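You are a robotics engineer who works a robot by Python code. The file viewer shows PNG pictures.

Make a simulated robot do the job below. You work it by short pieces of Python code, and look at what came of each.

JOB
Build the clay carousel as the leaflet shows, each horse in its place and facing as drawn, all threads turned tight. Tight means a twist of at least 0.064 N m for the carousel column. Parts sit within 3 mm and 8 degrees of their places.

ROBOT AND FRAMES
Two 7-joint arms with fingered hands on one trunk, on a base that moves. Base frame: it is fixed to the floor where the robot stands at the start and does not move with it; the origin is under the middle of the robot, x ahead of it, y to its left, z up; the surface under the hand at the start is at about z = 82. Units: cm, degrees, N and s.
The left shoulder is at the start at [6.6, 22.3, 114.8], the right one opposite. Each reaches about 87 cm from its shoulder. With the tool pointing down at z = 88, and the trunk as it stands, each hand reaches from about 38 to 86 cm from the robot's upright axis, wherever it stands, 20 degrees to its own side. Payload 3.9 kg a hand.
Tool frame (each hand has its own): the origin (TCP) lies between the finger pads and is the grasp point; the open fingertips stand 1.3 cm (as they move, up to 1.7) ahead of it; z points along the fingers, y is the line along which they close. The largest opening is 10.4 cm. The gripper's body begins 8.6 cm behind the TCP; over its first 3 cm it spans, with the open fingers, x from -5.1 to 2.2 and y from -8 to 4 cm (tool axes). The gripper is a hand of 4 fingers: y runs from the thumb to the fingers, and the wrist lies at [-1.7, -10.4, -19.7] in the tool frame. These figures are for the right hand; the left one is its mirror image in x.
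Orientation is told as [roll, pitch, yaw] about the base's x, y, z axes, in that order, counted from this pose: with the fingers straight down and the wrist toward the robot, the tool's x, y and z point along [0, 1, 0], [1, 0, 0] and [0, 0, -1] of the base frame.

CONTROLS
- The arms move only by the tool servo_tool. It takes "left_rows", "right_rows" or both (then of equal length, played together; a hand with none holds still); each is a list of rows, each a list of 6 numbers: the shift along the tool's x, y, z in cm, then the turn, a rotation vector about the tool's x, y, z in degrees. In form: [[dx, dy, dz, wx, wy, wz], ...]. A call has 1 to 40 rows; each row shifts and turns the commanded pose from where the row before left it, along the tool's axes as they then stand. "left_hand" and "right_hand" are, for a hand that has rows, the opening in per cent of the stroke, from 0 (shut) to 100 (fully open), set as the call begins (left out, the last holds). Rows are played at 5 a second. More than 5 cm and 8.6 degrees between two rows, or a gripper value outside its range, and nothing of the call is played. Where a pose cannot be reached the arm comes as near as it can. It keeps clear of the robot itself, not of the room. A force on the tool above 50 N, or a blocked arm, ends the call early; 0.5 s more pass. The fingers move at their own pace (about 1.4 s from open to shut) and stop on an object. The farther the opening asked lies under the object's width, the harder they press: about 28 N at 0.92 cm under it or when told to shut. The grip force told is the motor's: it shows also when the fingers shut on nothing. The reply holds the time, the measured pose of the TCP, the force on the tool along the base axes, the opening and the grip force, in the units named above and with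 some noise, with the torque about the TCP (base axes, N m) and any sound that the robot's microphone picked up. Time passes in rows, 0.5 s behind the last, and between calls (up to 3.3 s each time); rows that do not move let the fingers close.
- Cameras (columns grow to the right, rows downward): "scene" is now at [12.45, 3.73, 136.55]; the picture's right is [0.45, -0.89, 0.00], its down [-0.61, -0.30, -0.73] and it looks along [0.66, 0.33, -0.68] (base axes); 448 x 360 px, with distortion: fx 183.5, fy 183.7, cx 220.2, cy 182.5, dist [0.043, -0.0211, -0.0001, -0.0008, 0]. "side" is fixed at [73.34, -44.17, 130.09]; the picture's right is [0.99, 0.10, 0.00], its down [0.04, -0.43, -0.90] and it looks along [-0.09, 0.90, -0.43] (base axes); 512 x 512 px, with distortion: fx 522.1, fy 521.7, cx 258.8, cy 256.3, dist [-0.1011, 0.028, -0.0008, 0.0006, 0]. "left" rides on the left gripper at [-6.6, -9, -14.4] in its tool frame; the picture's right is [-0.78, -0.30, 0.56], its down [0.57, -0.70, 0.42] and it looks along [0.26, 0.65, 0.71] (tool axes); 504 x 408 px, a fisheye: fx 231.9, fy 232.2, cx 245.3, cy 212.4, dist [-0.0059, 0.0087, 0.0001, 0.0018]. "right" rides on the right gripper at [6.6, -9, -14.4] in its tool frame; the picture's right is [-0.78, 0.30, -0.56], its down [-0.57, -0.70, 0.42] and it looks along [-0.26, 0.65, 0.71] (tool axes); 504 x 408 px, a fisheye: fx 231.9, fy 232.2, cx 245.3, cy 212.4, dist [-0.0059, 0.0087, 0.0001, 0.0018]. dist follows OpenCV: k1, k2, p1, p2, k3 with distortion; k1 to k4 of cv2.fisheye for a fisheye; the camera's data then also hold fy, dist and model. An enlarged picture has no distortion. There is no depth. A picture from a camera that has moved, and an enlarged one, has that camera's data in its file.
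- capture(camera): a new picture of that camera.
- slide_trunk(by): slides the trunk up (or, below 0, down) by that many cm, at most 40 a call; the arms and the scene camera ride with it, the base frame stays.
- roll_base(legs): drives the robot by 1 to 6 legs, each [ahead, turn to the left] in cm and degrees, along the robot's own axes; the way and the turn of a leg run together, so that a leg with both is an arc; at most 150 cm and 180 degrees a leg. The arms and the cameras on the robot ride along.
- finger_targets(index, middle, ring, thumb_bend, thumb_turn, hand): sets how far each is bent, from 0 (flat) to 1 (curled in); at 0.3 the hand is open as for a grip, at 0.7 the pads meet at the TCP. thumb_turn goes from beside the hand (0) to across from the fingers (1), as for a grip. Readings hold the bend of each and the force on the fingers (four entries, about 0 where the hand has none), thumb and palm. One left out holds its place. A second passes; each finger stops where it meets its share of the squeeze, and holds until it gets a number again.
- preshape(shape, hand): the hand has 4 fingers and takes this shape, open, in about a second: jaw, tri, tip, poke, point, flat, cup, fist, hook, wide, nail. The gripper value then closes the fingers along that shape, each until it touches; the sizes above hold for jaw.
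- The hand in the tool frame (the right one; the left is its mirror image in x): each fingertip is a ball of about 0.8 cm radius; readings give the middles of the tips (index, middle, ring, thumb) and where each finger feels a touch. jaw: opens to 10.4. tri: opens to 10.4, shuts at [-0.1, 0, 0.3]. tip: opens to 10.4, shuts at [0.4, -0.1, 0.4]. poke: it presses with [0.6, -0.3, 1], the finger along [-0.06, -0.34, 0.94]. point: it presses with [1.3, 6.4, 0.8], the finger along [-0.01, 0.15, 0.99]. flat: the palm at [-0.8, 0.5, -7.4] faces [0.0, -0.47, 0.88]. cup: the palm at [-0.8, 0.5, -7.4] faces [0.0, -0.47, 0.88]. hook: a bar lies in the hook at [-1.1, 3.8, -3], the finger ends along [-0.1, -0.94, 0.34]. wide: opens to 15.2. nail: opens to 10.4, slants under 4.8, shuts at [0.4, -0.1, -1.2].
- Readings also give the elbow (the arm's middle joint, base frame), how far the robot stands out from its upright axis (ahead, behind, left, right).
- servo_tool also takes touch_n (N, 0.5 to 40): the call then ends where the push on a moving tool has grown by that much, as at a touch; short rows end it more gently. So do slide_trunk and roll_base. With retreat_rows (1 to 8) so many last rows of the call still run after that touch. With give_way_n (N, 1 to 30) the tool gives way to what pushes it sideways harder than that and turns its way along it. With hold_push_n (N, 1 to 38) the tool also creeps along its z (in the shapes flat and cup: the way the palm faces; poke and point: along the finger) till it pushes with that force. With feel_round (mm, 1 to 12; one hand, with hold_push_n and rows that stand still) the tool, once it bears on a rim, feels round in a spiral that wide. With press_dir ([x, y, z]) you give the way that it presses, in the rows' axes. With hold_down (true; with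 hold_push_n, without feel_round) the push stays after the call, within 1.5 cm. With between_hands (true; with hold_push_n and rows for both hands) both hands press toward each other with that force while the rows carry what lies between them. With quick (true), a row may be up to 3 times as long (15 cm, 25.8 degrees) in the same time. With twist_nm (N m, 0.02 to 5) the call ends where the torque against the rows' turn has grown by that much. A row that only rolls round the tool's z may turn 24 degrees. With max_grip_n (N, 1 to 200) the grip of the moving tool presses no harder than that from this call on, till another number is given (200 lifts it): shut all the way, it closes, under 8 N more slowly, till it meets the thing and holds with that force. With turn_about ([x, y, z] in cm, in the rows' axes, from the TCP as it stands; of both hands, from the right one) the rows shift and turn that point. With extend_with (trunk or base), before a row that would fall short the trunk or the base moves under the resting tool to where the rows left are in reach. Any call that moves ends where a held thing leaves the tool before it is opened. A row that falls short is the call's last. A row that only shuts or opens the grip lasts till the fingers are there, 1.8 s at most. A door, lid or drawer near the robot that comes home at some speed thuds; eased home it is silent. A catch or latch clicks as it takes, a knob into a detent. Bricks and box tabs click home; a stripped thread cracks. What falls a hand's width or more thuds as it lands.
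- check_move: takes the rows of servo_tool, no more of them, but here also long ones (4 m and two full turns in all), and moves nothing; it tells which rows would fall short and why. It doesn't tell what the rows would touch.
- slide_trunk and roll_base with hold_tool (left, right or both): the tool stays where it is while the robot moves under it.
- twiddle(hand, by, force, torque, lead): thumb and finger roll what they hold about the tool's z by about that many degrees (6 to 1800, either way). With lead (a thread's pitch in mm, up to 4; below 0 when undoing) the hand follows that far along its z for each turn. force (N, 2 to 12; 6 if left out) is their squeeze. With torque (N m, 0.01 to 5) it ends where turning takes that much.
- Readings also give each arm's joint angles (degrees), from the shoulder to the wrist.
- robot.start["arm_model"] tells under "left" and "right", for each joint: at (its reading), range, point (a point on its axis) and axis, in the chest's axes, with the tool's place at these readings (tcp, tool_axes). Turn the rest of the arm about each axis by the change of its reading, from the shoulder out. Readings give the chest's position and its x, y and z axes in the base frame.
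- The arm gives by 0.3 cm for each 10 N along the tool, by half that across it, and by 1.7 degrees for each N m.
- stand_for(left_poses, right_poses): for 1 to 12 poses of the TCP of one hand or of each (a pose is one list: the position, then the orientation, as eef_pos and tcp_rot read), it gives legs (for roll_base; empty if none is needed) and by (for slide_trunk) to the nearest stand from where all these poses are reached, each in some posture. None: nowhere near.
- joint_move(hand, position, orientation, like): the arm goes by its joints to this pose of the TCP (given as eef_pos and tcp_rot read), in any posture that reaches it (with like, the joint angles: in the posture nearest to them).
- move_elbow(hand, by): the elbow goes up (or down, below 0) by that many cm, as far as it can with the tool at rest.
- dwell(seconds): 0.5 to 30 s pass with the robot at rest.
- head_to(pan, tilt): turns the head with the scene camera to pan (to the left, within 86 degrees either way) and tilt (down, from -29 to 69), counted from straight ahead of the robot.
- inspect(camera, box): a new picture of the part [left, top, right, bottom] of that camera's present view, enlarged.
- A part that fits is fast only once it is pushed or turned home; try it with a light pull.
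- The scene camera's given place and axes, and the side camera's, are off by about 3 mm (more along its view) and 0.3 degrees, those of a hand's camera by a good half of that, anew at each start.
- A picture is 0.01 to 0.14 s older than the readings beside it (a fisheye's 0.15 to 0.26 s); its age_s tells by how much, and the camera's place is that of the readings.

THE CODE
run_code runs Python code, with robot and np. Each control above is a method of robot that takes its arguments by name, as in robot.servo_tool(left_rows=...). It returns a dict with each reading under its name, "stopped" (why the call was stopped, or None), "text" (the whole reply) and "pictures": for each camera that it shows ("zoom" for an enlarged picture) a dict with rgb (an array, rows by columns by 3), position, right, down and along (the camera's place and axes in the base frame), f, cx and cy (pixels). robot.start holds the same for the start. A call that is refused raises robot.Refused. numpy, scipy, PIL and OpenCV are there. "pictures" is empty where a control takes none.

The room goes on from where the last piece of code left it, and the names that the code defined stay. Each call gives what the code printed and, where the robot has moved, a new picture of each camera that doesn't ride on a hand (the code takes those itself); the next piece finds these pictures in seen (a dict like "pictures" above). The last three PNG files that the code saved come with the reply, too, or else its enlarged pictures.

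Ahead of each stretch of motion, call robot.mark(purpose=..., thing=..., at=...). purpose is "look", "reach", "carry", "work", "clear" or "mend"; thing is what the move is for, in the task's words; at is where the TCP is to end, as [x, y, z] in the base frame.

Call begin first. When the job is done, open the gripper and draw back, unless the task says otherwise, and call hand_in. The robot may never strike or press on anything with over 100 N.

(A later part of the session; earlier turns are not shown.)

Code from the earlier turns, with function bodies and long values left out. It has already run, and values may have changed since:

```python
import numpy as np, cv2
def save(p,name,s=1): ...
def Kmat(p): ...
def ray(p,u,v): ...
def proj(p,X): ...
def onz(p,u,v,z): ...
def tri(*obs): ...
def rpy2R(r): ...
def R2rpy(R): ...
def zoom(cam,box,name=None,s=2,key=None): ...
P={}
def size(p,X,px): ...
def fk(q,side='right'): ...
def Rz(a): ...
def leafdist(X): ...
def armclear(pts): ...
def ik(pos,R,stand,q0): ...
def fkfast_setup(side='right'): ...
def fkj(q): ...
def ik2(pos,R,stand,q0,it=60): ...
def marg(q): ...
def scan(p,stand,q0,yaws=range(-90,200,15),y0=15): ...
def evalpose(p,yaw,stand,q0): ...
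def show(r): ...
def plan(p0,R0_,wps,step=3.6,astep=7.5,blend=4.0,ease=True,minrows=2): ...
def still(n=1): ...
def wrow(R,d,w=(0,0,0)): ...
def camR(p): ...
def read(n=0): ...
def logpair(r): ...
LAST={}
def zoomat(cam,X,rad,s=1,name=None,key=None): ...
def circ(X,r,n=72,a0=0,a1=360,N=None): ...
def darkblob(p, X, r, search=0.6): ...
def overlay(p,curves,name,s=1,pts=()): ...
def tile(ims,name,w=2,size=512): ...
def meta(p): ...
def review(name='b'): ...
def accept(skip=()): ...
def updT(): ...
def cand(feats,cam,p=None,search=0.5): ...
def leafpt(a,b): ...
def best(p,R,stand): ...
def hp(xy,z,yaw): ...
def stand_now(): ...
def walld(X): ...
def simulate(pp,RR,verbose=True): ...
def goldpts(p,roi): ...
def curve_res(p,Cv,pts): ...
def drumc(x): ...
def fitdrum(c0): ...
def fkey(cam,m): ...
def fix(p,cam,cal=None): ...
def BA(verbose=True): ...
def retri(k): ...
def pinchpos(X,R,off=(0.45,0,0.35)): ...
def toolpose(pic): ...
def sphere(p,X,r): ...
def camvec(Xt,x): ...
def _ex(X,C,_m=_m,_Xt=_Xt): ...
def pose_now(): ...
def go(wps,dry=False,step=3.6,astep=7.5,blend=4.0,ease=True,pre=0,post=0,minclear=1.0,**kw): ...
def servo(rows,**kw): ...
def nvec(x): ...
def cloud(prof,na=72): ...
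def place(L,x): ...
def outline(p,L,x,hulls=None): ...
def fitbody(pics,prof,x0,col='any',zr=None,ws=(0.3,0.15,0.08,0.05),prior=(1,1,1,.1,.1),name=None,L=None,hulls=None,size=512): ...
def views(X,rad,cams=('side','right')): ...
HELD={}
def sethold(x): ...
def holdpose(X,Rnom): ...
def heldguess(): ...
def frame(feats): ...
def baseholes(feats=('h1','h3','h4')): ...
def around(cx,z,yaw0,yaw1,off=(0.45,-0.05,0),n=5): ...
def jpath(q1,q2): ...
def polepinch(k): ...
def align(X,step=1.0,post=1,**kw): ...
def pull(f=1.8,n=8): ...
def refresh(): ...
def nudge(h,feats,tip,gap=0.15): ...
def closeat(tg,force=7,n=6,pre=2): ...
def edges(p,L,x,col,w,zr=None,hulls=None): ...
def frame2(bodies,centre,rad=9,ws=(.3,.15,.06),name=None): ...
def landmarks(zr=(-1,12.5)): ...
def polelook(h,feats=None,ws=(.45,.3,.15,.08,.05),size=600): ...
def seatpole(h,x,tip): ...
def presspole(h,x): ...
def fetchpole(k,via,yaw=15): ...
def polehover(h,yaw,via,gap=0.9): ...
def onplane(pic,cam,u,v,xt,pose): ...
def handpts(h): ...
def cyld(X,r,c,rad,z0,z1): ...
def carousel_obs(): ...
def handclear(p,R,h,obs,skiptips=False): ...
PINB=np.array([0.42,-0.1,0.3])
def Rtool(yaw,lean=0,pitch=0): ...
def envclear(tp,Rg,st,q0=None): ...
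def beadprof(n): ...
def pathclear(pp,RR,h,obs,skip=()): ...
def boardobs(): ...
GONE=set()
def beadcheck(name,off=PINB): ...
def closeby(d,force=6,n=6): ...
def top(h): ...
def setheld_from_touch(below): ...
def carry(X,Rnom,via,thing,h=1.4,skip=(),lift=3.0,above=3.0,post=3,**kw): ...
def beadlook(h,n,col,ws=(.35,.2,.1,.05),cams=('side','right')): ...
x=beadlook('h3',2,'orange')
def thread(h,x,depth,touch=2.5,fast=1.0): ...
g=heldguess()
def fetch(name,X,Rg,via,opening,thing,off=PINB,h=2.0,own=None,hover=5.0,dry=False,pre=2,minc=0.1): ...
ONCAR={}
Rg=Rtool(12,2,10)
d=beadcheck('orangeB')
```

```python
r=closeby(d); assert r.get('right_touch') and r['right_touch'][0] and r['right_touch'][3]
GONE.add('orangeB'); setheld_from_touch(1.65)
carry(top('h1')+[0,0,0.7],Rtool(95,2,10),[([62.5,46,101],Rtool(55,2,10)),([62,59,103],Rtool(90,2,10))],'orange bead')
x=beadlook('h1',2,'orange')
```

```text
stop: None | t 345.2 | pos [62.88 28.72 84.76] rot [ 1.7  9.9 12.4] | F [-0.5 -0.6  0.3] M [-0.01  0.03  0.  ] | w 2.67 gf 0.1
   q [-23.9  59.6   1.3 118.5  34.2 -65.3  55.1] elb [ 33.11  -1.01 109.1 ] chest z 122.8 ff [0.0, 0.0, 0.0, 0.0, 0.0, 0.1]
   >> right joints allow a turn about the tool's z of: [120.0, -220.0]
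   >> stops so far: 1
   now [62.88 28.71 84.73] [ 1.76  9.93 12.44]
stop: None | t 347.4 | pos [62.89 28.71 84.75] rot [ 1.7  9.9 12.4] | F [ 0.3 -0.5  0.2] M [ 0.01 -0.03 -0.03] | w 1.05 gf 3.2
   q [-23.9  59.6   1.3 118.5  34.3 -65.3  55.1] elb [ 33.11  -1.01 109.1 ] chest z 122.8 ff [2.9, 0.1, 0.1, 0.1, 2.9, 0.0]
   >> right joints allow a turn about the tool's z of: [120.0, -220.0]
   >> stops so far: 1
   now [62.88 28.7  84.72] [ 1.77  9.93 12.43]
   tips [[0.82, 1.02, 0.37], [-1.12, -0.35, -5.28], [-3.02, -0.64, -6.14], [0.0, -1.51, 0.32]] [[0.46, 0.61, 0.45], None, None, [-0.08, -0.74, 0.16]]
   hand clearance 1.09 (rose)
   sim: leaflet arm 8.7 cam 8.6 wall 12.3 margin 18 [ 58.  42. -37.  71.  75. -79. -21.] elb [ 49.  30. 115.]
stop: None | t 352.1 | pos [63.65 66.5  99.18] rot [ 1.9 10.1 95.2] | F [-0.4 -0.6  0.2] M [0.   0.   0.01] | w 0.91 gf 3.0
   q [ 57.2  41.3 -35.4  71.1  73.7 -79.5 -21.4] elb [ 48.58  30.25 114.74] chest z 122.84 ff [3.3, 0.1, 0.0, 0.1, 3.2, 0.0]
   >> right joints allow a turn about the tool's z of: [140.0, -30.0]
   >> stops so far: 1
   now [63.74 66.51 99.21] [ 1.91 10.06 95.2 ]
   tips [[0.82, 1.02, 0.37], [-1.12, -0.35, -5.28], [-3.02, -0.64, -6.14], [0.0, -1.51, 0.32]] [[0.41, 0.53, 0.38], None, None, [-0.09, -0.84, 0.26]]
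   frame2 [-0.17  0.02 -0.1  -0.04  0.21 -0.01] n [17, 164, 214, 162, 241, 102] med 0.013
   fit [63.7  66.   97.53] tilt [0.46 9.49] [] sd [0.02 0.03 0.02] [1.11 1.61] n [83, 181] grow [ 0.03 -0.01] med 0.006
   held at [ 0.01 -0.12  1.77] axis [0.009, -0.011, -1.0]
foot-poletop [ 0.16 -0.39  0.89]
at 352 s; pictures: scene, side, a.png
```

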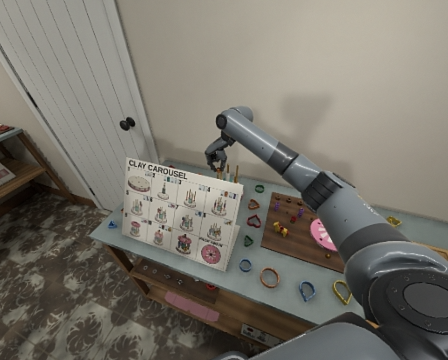

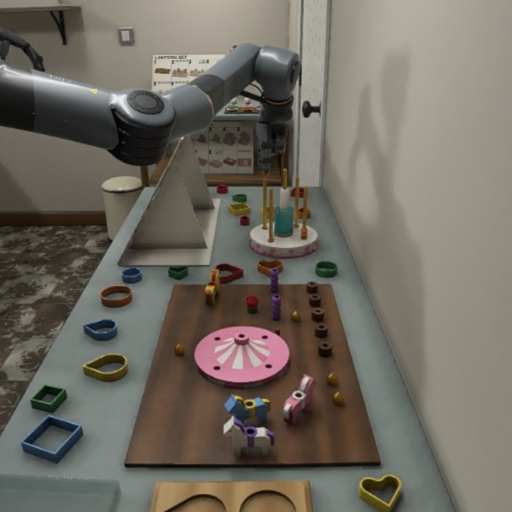

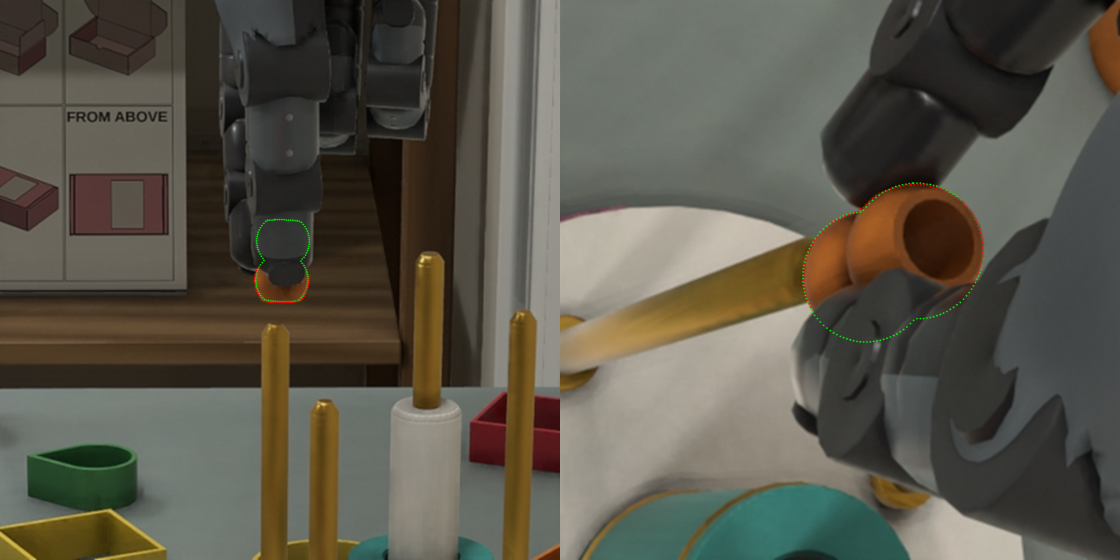

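```python
pinch=HELD['t']+1.65*HELD['n']; print(pinch)
OB=carousel_obs()
def scanpose(h,pinch,zps,yaws,leans,pitches,hh=1.75):
    for zp in zps:
        res=[]
        for yaw in yaws:
            for lean in leans:
                for pitch in pitches:
                    Rg=Rtool(yaw,lean,pitch); worst=9;own=9
                    for z in np.linspace(zp,98,5):
                        tp=pinchpos([P[h][0],P[h][1],z],Rg,pinch); c=handclear(tp,Rg,hh,OB); own=min(own,c.pop(h)); worst=min(worst,min(c.values()))
                    res.append((round(min(worst,own+.4),2),round(worst,2),yaw,lean,pitch,round(own,2)))
        res.sort(reverse=True); print(zp,[tuple(float(a) for a in o[1:]) for o in res[:5]])
scanpose('h1',pinch,(90.5,91.3,92),range(85,120,5),(2,4,6,8),(0,4,8))
```

```text
[ 0.03 -0.13  0.12]
90.5 [(1.04, 105.0, 8.0, 8.0, 0.41), (0.99, 100.0, 8.0, 8.0, 0.41), (0.92, 110.0, 8.0, 8.0, 0.41), (0.79, 115.0, 8.0, 8.0, 0.41), (0.75, 110.0, 8.0, 4.0, 0.38)]
91.3 [(1.38, 100.0, 8.0, 8.0, 0.41), (1.34, 95.0, 8.0, 8.0, 0.41), (1.26, 105.0, 8.0, 8.0, 0.41), (1.12, 110.0, 8.0, 8.0, 0.41), (1.04, 90.0, 8.0, 8.0, 0.41)]
92 [(1.54, 100.0, 8.0, 8.0, 0.41), (1.42, 105.0, 8.0, 8.0, 0.41), (1.38, 95.0, 8.0, 8.0, 0.41), (1.29, 110.0, 8.0, 8.0, 0.41), (1.16, 115.0, 8.0, 8.0, 0.41)]
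at 352 s; pictures: none, as the robot has not moved
```

```python
tp,Rt=holdpose(top('h1')+[0,0,0.35],Rtool(102,3,0))
r=go([(tp,Rt)],step=1,astep=4,post=3,right_hand=0,max_grip_n=6); print(r['right_fingertips'],r.get('right_touch'))
x=beadlook('h1',2,'orange')
```

```text
sim: leaflet arm 8.5 cam 9.0 wall 11.8 margin 36 [ 52.  43. -30.  75.  79. -74. -32.] elb [ 48.  28. 113.]
stop: None | t 353.8 | pos [63.44 66.5  98.9 ] rot [  0.9   0.7 102.1] | F [0.2 0.7 0.5] M [0.   0.02 0.04] | w 0.91 gf 3.5
   q [ 51.9  42.8 -30.2  74.5  78.9 -74.8 -31.7] elb [ 48.    28.06 112.9 ] chest z 122.84 ff [3.3, 0.0, 0.0, 0.0, 3.2, 0.0]
   >> right joints allow a turn about the tool's z of: [170.0, -40.0]
   >> stops so far: 1
   now [63.44 66.51 98.89] [  0.89   0.74 102.09]
[[0.82, 1.02, 0.37], [-1.12, -0.35, -5.28], [-3.02, -0.64, -6.14], [0.0, -1.51, 0.32]] [[0.46, 0.44, 0.45], None, None, [-0.12, -0.81, 0.14]]
   frame2 [ 0.04  0.06 -0.03  0.08  0.21 -0.1 ] n [140, 178, 248, 199, 279, 114] med 0.013
   fit [63.55 66.46 97.14] tilt [-1.15 -1.41] [] sd [0.02 0.03 0.02] [0.85 1.7 ] n [73, 173] grow [0.04 0.01] med 0.007
   held at [-0.04 -0.06  1.79] axis [0.038, -0.031, -0.999]
foot-poletop [0.01 0.07 0.5 ]
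at 354 s; pictures: scene, side, a.png
```

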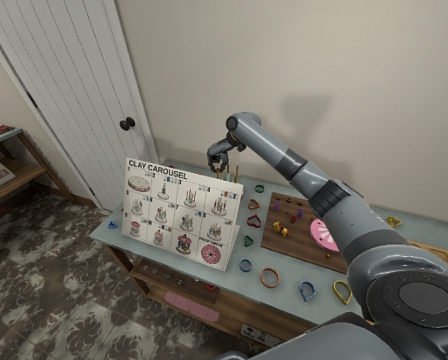

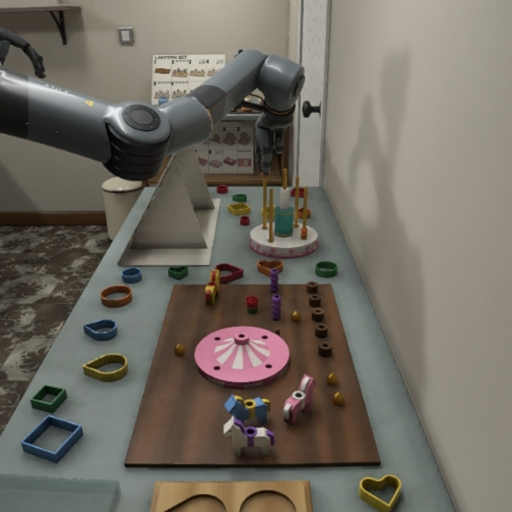

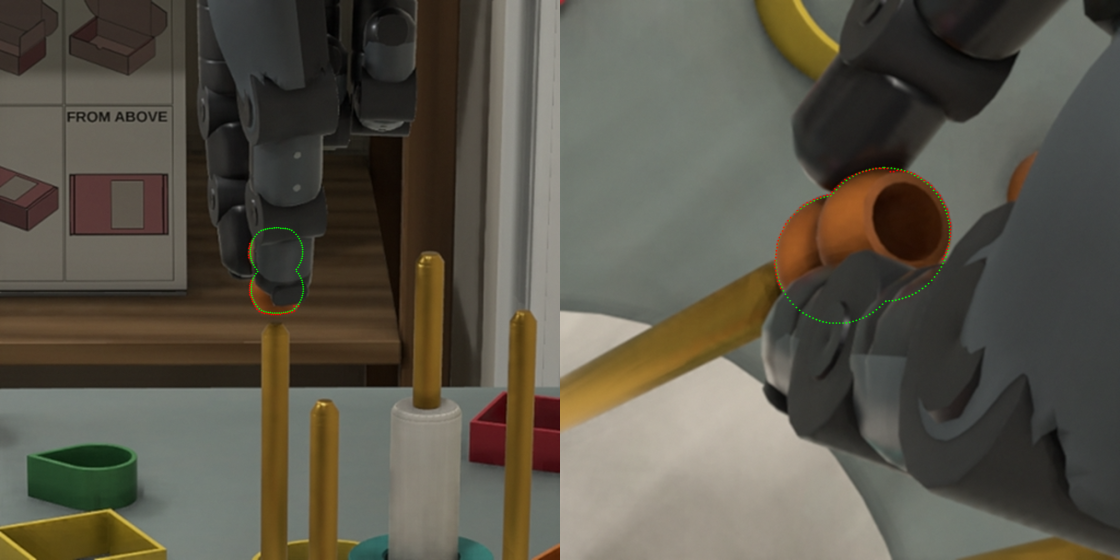

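```python
p,R=pose_now(); pinch=HELD['t']+1.65*HELD['n']; pw=p+R@pinch
d=top('h1')-x[:3]
rows=[wrow(R,[d[0],d[1],-.25])]+[wrow(R,[0,0,-.3])]*8
p1=p+[d[0],d[1],-2.65]; xy=(pw+d)[:2]
Rb=Rtool(102,8,8); wps=[(pinchpos([xy[0],xy[1],94.6],Rb,pinch),Rb),(pinchpos([xy[0],xy[1],90.7],Rb,pinch),Rb)]
rows2,pp,RR=plan(p1,R,wps,step=0.9,astep=3.5,blend=0,ease=False)
pathclear(pp,RR,1.8,carousel_obs(),skip=['h1']); pathclear(pp,RR,1.8,{'h1':carousel_obs()['h1']}); simulate(pp,RR)
print(robot.check_move(right_rows=rows+rows2)['text'].split('\n')[0])
robot.mark(purpose='carry',thing='orange bead',at=list(map(float,wps[-1][0])))
r=servo(rows+rows2,touch_n=2.5); print(r['right_fingertips'],r.get('right_touch'))
tile([q['rgb'] for q in views(P['h1']+[0,0,8],8)],'a',size=600)
```

```text
hand clearance 1.17 (drum)
   hand clearance 0.36 (h1)
   sim: leaflet arm 5.3 cam 8.2 wall 9.4 margin 36 [ 57.  34. -36.  53.  80. -76. -39.] elb [ 47.  33. 113.]
every row is in reach
stop: stopped in row 17 (right hand): the force on the tool changed by as much as was asked; the commanded pose now lies on the row's line, as far along as the tool got | t 358.7 | pos [63.6  66.47 90.78] rot [  8.    7.8 103.1] | F [-1.7  2.2 -0.2] M [0.03 0.02 0.  ] | w 0.82 gf 3.7
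   q [ 57.2  33.5 -35.2  52.7  79.3 -76.8 -39.8] elb [ 46.67  33.03 113.04] chest z 122.84 ff [4.2, 0.0, 0.1, 0.0, 2.6, 0.0]
   >> right joints allow a turn about the tool's z of: [140.0, -10.0]
   >> stops so far: 1
   >> stopped in row 17 (right hand): the force on the tool changed by as much as was asked; the commanded pose now lies on the row's line, as far along as the tool got
   now [63.66 66.46 90.78] [  8.07   7.77 103.11]
[[0.84, 1.13, 0.49], [-1.11, -0.26, -5.25], [-3.04, -0.6, -5.91], [-0.09, -1.43, 0.3]] [[0.42, 0.68, 0.57], None, None, [-0.16, -0.7, 0.17]]
at 359 s; pictures: scene, side, a.png
```

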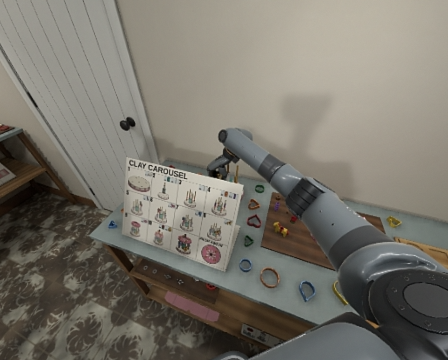

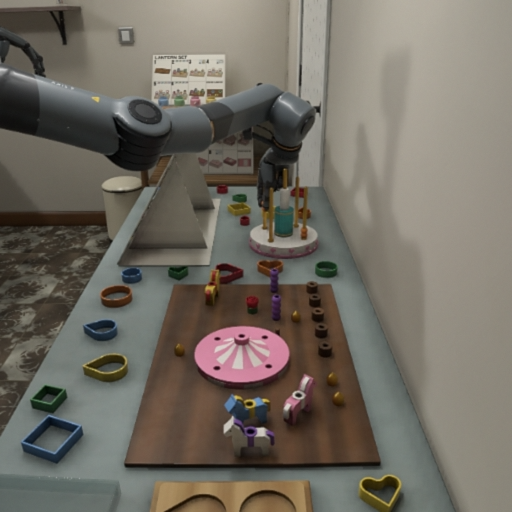

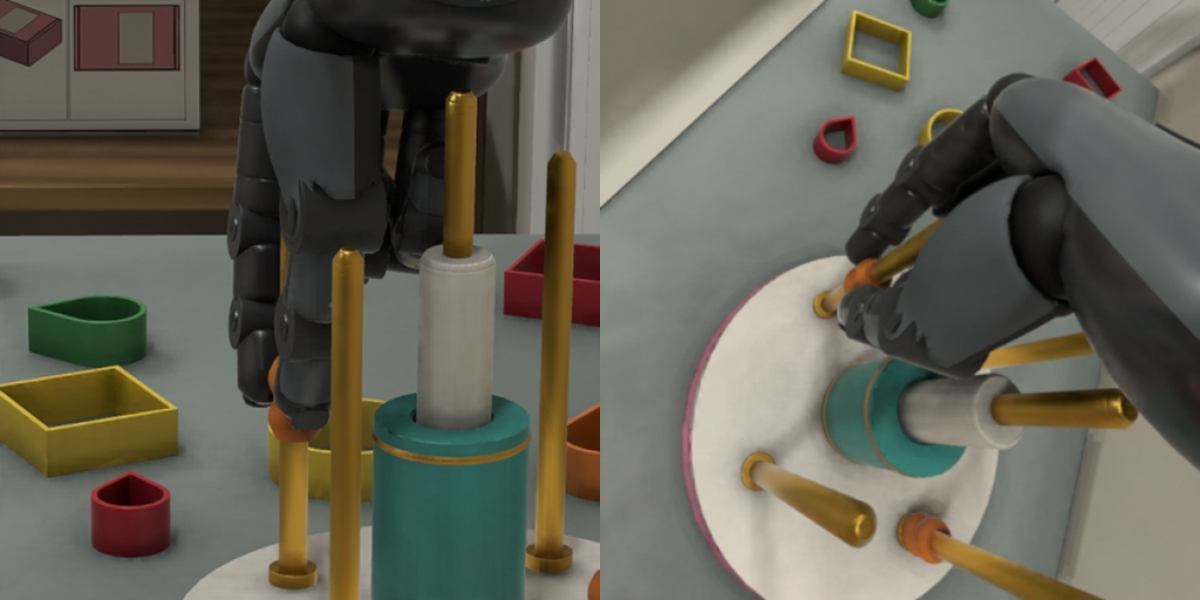

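```python
PINB=np.array([0.5,-0.13,0.3])
Rg=Rtool(18,4)
p,R=pose_now()
robot.mark(purpose='clear',thing='orange bead',at=list(map(float,p+[0,0,11])))
r=go([(p+[0,0,11],R)],pre=3,right_hand=21,step=2.6)
r,tg=fetch('purpleA',P['purpleA']-[0,0,.55],Rg,[([63,54,103.5],Rtool(70,5,3))],28,'purple bead',off=PINB,pre=0,minc=0.4)
def beadcheck(name,off=None):
    off=PINB if off is None else off
    q=zoomat('right',P[name],2.5); c,rr,e=darkblob(fix(q,'right'),P[name],.45,0.9); X=onz(fix(q,'right'),*c,P[name][2])
    p,R=toolpose(q); print('seen',X-P[name],round(rr,2),round(e,2))
    d=pinchpos(X-[0,0,.55],R,off)-p; print('to go',d)
    tips=[p+R@np.array(t) for t in LAST['r']['right_fingertips']]
    tile([overlay(v,[circ(P[name],.45,16),sphere(v,tips[0],.75),sphere(v,tips[3],.88)],None) for v in views(P[name]-[0,0,.5],3,('side','right'))]+[zoomat('side',P['c']+[0,0,6],8)['rgb']],'a',size=480,w=3)
    return d
d=beadcheck('purpleA')
```

```text
sim: leaflet arm 5.2 cam 10.0 wall 9.3 margin 29 [ 63.  39. -32.  61.  82. -86. -32.] elb [ 48.  33. 117.]
stop: None | t 361.9 | pos [ 63.79  66.44 101.78] rot [  8.1   7.9 103.1] | F [-0.2 -0.8  0.5] M [ 0.   -0.03  0.01] | w 2.19 gf 0.2
   q [ 62.5  38.2 -31.4  60.2  80.7 -86.5 -32.2] elb [ 48.14  32.88 116.55] chest z 122.84 ff [0.0, 0.0, 0.0, 0.0, 0.1, 0.0]
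   >> right joints allow a turn about the tool's z of: [150.0, -20.0]
   >> stops so far: 1
   now [ 63.75  66.51 101.75] [  8.12   7.82 103.09]
   hand clearance 2.88 (board)
   sim: leaflet arm 9.6 cam 7.0 wall 9.2 margin 28 [ -3.  58. -13. 110.  26. -62.  58.] elb [ 38.   5. 107.]
stop: None | t 365.3 | pos [67.7  40.04 86.89] rot [ 4.1  0.  18. ] | F [0.2 0.9 0.7] M [0.02 0.01 0.03] | w 2.8 gf 0.0
   q [ -3.6  57.7 -12.7 111.   25.9 -62.3  58.4] elb [ 38.38   5.33 106.62] chest z 122.72 ff [0.0, 0.0, 0.1, 0.1, 0.0, 0.0]
   >> right joints allow a turn about the tool's z of: [80.0, -210.0]
   >> stops so far: 1
   now [67.69 40.06 86.93] [ 4.07 -0.01 18.05]
seen [0.09 0.02 0.  ] 0.45 0.02
to go [ 0.32 -0.09  0.04]
at 365 s; pictures: scene, side, a.png
```

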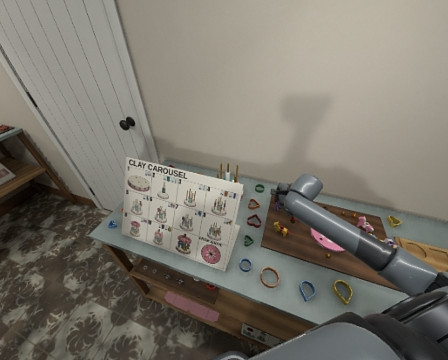

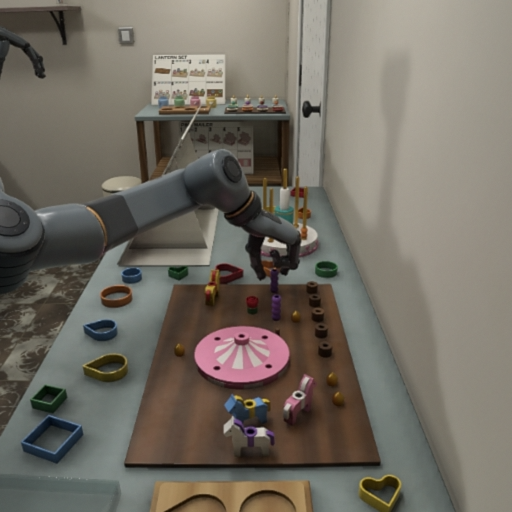

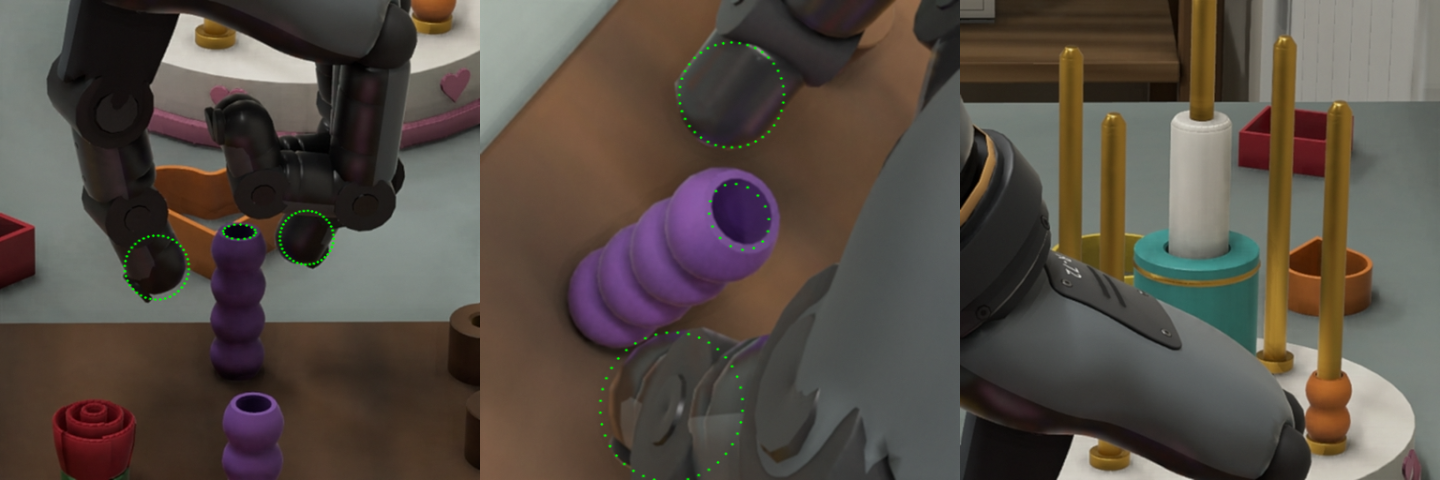

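```python
p,R=pose_now()
servo([wrow(R,[d[0]*.75,d[1]*.75,d[2]-0.55])]+still(1))
d=beadcheck('purpleA'); d[2]+=-0.55; print(d)
r=closeby(d*0.7 if np.linalg.norm(d[:2])>0.15 else np.zeros(3))
tile([q['rgb'] for q in views(P['purpleA']-[0,0,1.5],3.5,('side','right'))],'b',size=450)
```

```text
stop: None | t 366.0 | pos [67.78 39.88 86.41] rot [ 4.1  0.1 18. ] | F [ 0.  -0.2 -0.7] M [ 0.01  0.01 -0.01] | w 2.8 gf 0.1
   q [ -3.5  57.4 -13.1 110.   25.6 -61.6  58.1] elb [ 38.4    5.25 106.21] chest z 122.72 ff [0.0, 0.0, 0.0, 0.1, 0.0, 0.0]
   >> right joints allow a turn about the tool's z of: [80.0, -210.0]
   >> stops so far: 1
   now [67.81 39.88 86.37] [ 4.08  0.1  18.06]
seen [-0.08  0.01  0.  ] 0.45 0.01
to go [-0.01  0.11  0.68]
[-0.01  0.11  0.13]
stop: None | t 368.3 | pos [67.78 39.92 86.43] rot [ 4.1  0.  18. ] | F [1.7 0.7 0.4] M [-0.01 -0.03 -0.01] | w 0.62 gf 6.0
   q [ -3.5  57.3 -13.1 110.   25.6 -61.5  58.2] elb [ 38.4    5.25 106.21] chest z 122.72 ff [7.2, 0.1, 0.0, 0.0, 6.8, 0.0]
   >> right joints allow a turn about the tool's z of: [80.0, -210.0]
   >> stops so far: 1
   now [67.82 39.91 86.39] [ 4.09  0.02 18.06]
   tips [[0.83, 1.0, 0.44], [-1.14, -0.32, -5.69], [-3.01, -0.5, -6.39], [-0.1, -1.29, 0.31]] [[0.64, 0.52, 0.47], None, None, [0.03, -0.81, 0.27]]
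at 368 s; pictures: scene, side, a.png, b.png
```

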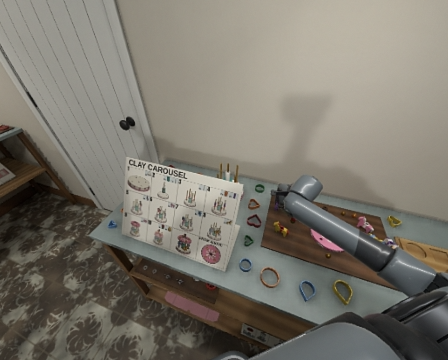

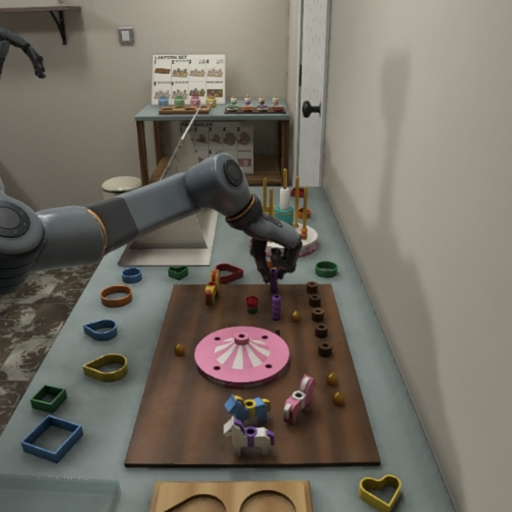

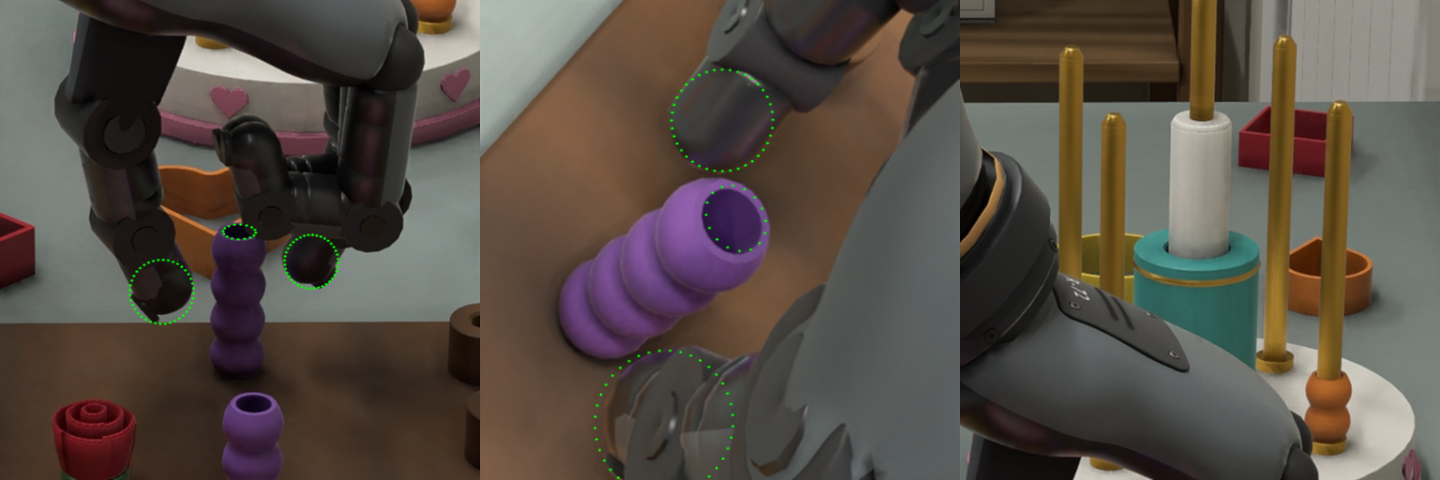

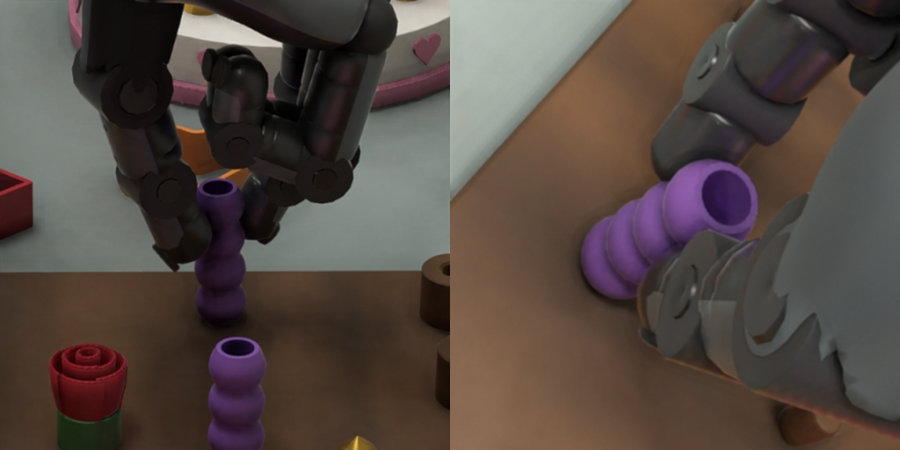

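```python
GONE.add('purpleA'); setheld_from_touch(3.25); HELD['name']='purple bead'
carry(top('h2')+[0,0,0.6],Rtool(18,4),[([70,50,102],Rtool(20,4)),([72,61,104.5],Rtool(20,4))],'purple bead',above=3.5)
x=beadlook('h2',4,'purple')
tile([zoomat('side',P['c']+[0,0,6],8)['rgb']],'b',w=1,size=512)
```

```text
hand clearance 2.92 (pin)
   sim: leaflet arm 5.5 cam 8.3 wall 6.6 margin 27 [ 55.  38. -39.  74.  30. -79.  62.] elb [ 47.  31. 112.]
stop: None | t 372.4 | pos [ 71.03  67.95 100.96] rot [ 3.9 -0.4 18. ] | F [-0.4  0.2 -0.3] M [0.05 0.02 0.02] | w 0.48 gf 5.7
   q [ 54.   36.5 -37.2  73.5  28.5 -78.9  60.5] elb [ 46.9   31.42 112.14] chest z 122.81 ff [7.4, 0.1, 0.0, 0.0, 7.4, 0.0]
   >> right joints allow a turn about the tool's z of: [60.0, -90.0]
   >> stops so far: 1
   now [ 71.1   67.94 100.99] [ 3.86 -0.36 18.  ]
   tips [[0.83, 1.0, 0.44], [-1.02, -0.22, -5.82], [-3.01, -0.5, -6.39], [0.06, -1.39, 0.34]] [[0.64, 0.48, 0.54], None, None, [0.15, -0.79, 0.31]]
   frame2 [-0.06  0.12 -0.06  0.06  0.01 -0.06] n [172, 148, 186, 238, 239, 97] med 0.014
   fit [70.8  68.44 97.48] tilt [-1.9  -2.45] [] sd [0.01 0.02 0.01] [0.33 0.42] n [246, 170] grow [0.01 0.  ] med 0.011
   held at [ 0.34 -0.09  3.53] axis [0.036, -0.038, -0.999]
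foot-poletop [0.2  0.09 0.83]
at 372 s; pictures: scene, side, a.png, b.png
```

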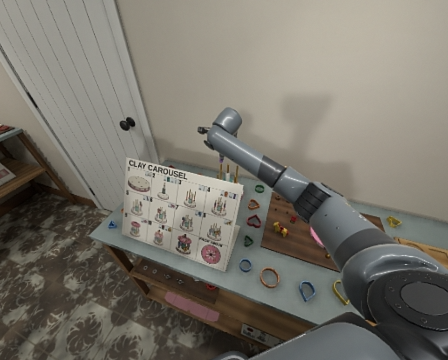

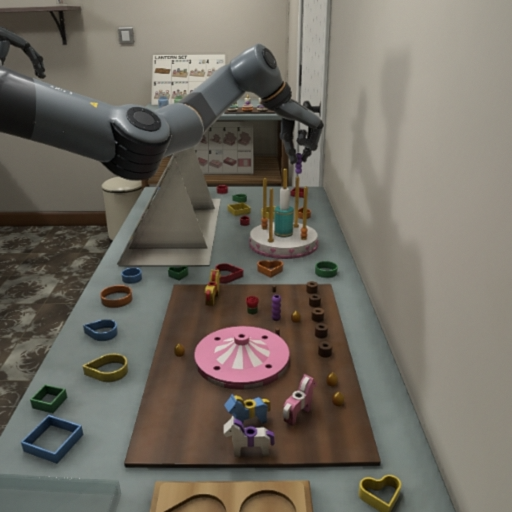

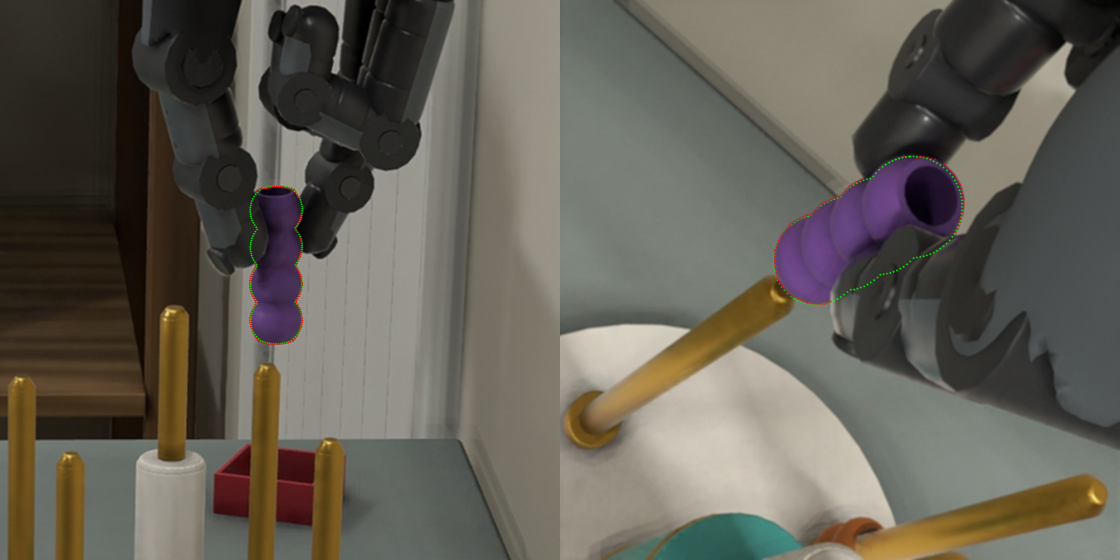

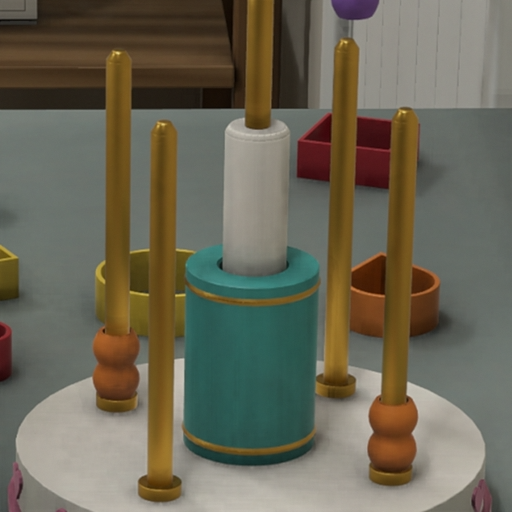

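```python
import inspect as _i
robot.mark(purpose='carry',thing='purple bead',at=list(map(float,holdpose(top('h2')+[0,0,.35],pose_now()[1])[0])))
r=align(top('h2')+[0,0,.35],post=2)
x=beadlook('h2',4,'purple')
print(x)
```

```text
stop: None | t 373.5 | pos [ 71.02  68.18 100.54] rot [ 2.1  2.4 17.9] | F [-0.2 -1.   0.1] M [-0.02 -0.03  0.01] | w 0.47 gf 5.7
   q [ 56.2  35.  -38.   69.4  30.2 -80.2  58.7] elb [ 46.97  32.68 112.88] chest z 122.81 ff [7.2, 0.0, 0.1, 0.0, 7.2, 0.1]
   >> right joints allow a turn about the tool's z of: [50.0, -80.0]
   >> stops so far: 1
   now [ 71.    68.15 100.51] [ 2.17  2.32 17.95]
   frame2 [-0.03 -0.    0.01  0.03  0.12 -0.06] n [152, 156, 191, 240, 290, 100] med 0.014
   fit [70.64 68.53 96.95] tilt [-0.16 -0.38] [] sd [0.01 0.02 0.01] [0.37 0.44] n [237, 159] grow [0.01 0.  ] med 0.01
   held at [ 0.35 -0.09  3.57] axis [0.031, -0.043, -0.999]
foot-poletop [0.04 0.17 0.3 ]
[70.64 68.53 96.95 -0.   -0.01]
at 374 s; pictures: scene, side, a.png
```

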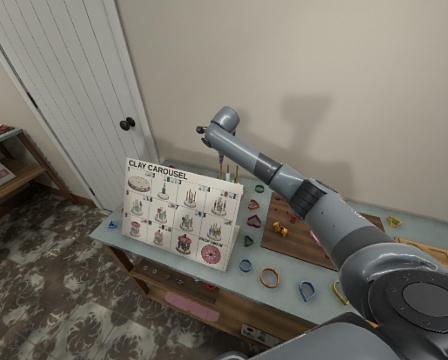

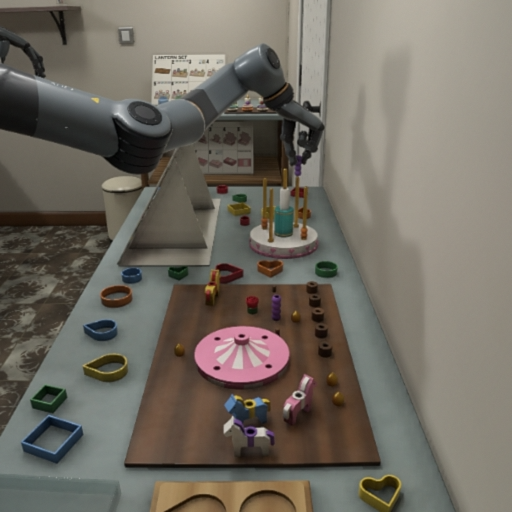

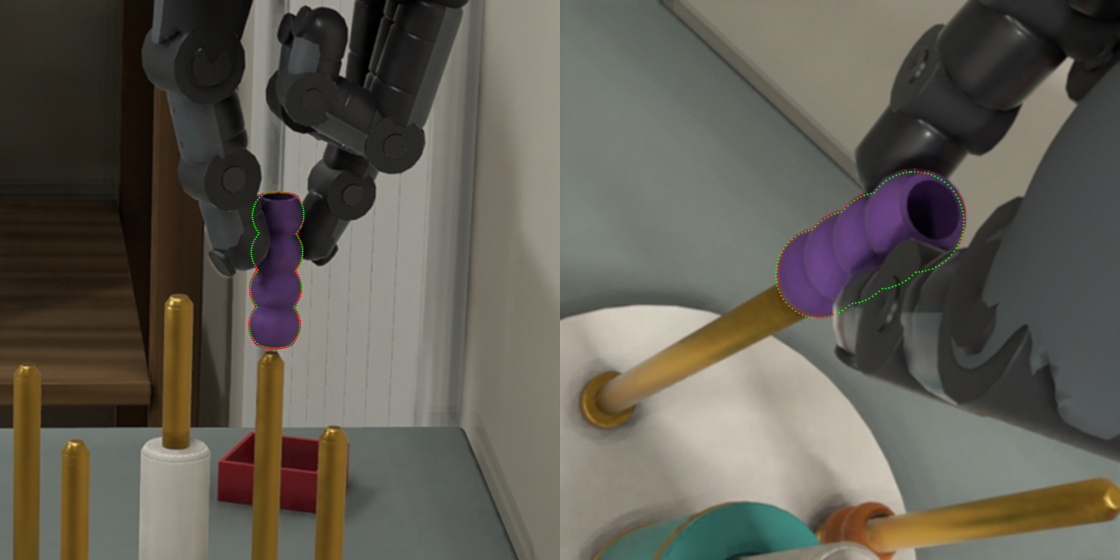

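```python
r=thread('h2',x,8.6)
tile([v['rgb'] for v in views(P['h2']+[0,0,6],7,('side','right'))],'a',size=560,w=2)
```

```text
hand clearance 0.48 (h2)
stop: None | t 378.0 | pos [70.81 68.   91.54] rot [ 2.1  2.2 17.9] | F [ 0.4 -0.5  0.2] M [-0.01  0.    0.  ] | w 0.42 gf 5.1
   q [ 51.1  32.2 -42.3  64.2  26.7 -70.4  61.9] elb [ 45.31  31.91 109.95] chest z 122.76 ff [7.6, 0.0, 0.0, 0.0, 7.5, 0.1]
   >> right joints allow a turn about the tool's z of: [40.0, -70.0]
   >> stops so far: 1
   now [70.82 68.01 91.5 ] [ 2.11  2.22 17.93]
   tips [[0.84, 1.13, 0.55], [-1.02, -0.22, -5.82], [-3.01, -0.5, -6.39], [0.04, -1.29, 0.25]] [[0.58, 0.57, 0.54], None, None, [0.15, -0.72, 0.25]]
at 378 s; pictures: scene, side, a.png
```

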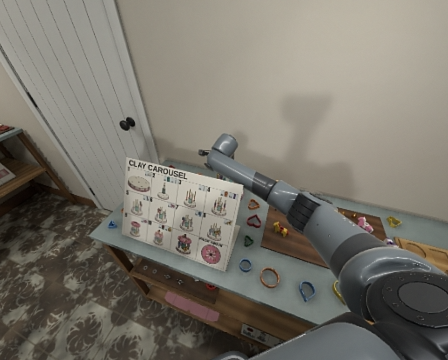

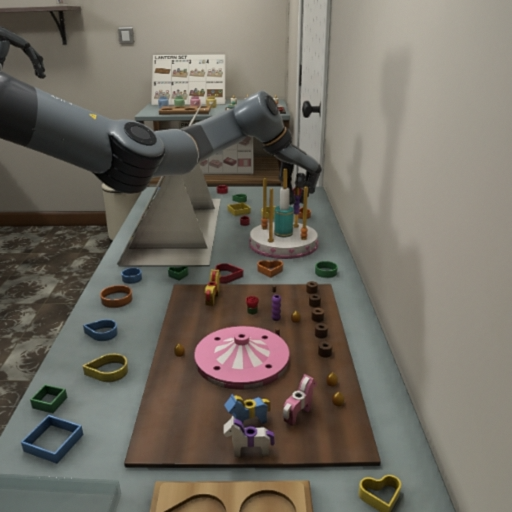

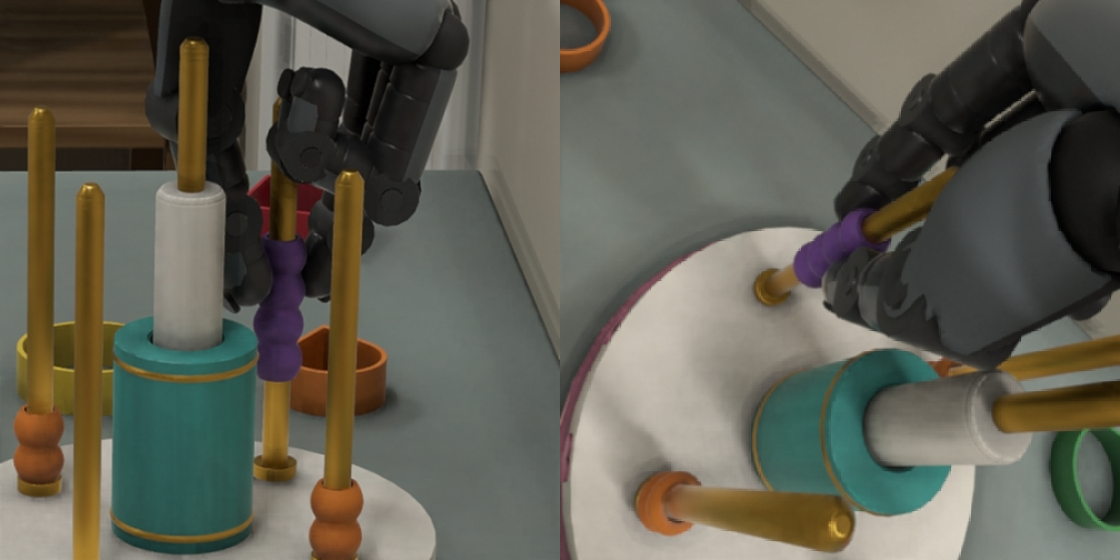

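```python
p,R=pose_now()
robot.mark(purpose='clear',thing='purple bead',at=list(map(float,p+[0,0,11])))
rows,pp,RR=plan(p,R,[(p+[0,0,11],R)],step=2.5)
r=servo(still(3)+rows,right_hand=21); print(r.get('sound'))
Rg=Rtool(18,4)
X=P['purpleB']-[0,0,1.1]
via=[(np.array([70,52,104.]),Rg)]
fetch('purpleB',X,Rg,via,28,'purple bead',dry=True)
tile([zoomat('side',P['c']+[0,0,6],8)['rgb'],zoomat('side',P['purpleB']-[0,0,2],6)['rgb']],'a',size=560,w=2)
```

```text
stop: None | t 381.2 | pos [ 71.02  68.22 102.48] rot [ 2.3  2.2 18. ] | F [ 0.1 -0.3 -0.2] M [-0.02 -0.01  0.03] | w 1.95 gf 0.1
   q [ 57.8  36.1 -37.9  70.3  31.7 -82.   58.4] elb [ 47.3   32.39 113.7 ] chest z 122.81 ff [0.0, 0.0, 0.0, 0.0, 0.0, 0.0]
   >> right joints allow a turn about the tool's z of: [50.0, -80.0]
   >> stops so far: 1
   now [ 71.02  68.16 102.47] [ 2.28  2.22 17.96]
None
   hand clearance 0.85 (finA)
   sim: leaflet arm 6.3 cam 9.9 wall 6.4 margin 27 [-19.  58.   2. 112.  32. -55.  48.] elb [ 34.   1. 108.]
20 rows; every row is in reach
at 381 s; pictures: scene, side, a.png
```

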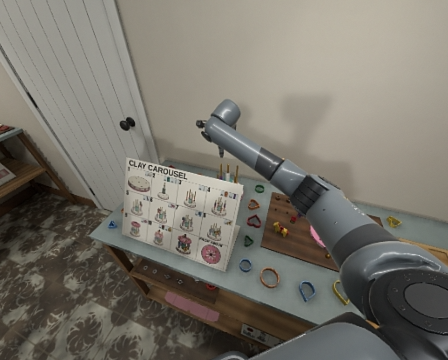

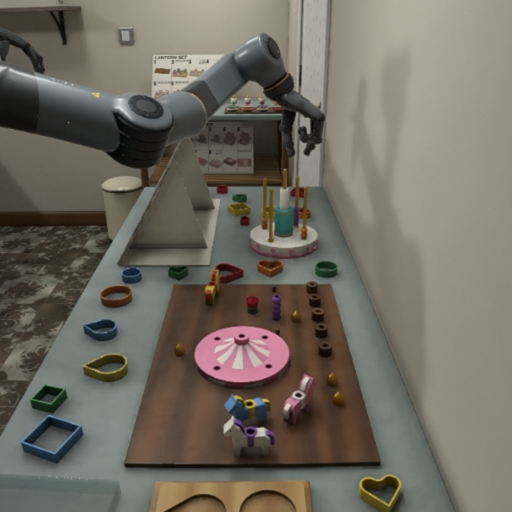

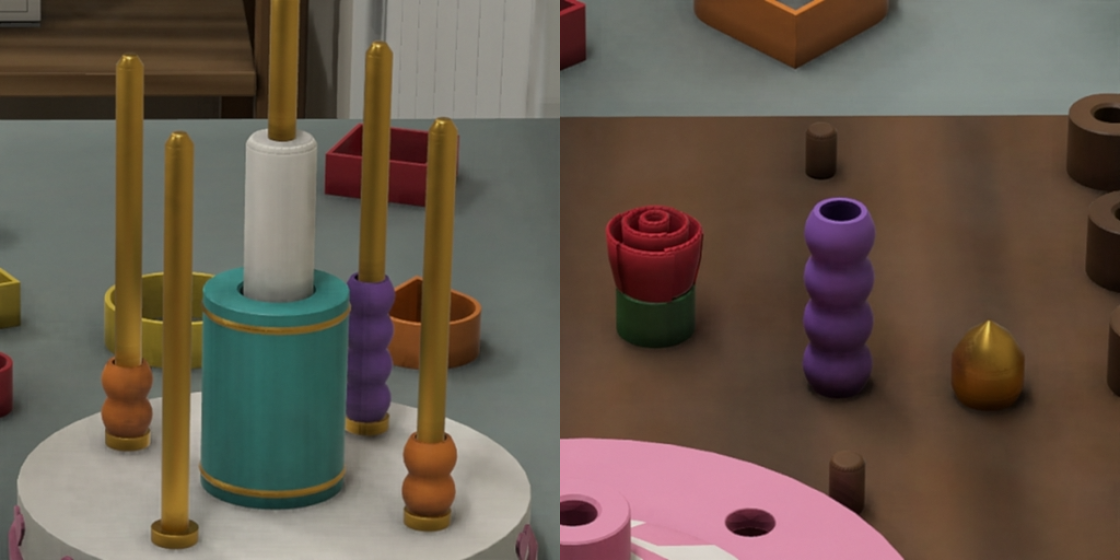

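```python
q=zoomat('side',np.array([64,25,83.]),15)
q2=zoomat('scene',np.array([64,25,83.]),18)
tile([q['rgb'],q2['rgb']],'a',size=800,w=2)
z=zoomat('side',P['purpleB']-[0,0,2],6); s=z['rgb'].shape[0]/560
print(onz(fix(z,'side'),(848-560)*s,505*s,82.9), onz(fix(z,'side'),(821-560)*s,172*s,82.9))
```

```text
[69.25 26.23 82.9 ] [67.64 40.43 82.9 ]
at 381 s; pictures: a.png
```

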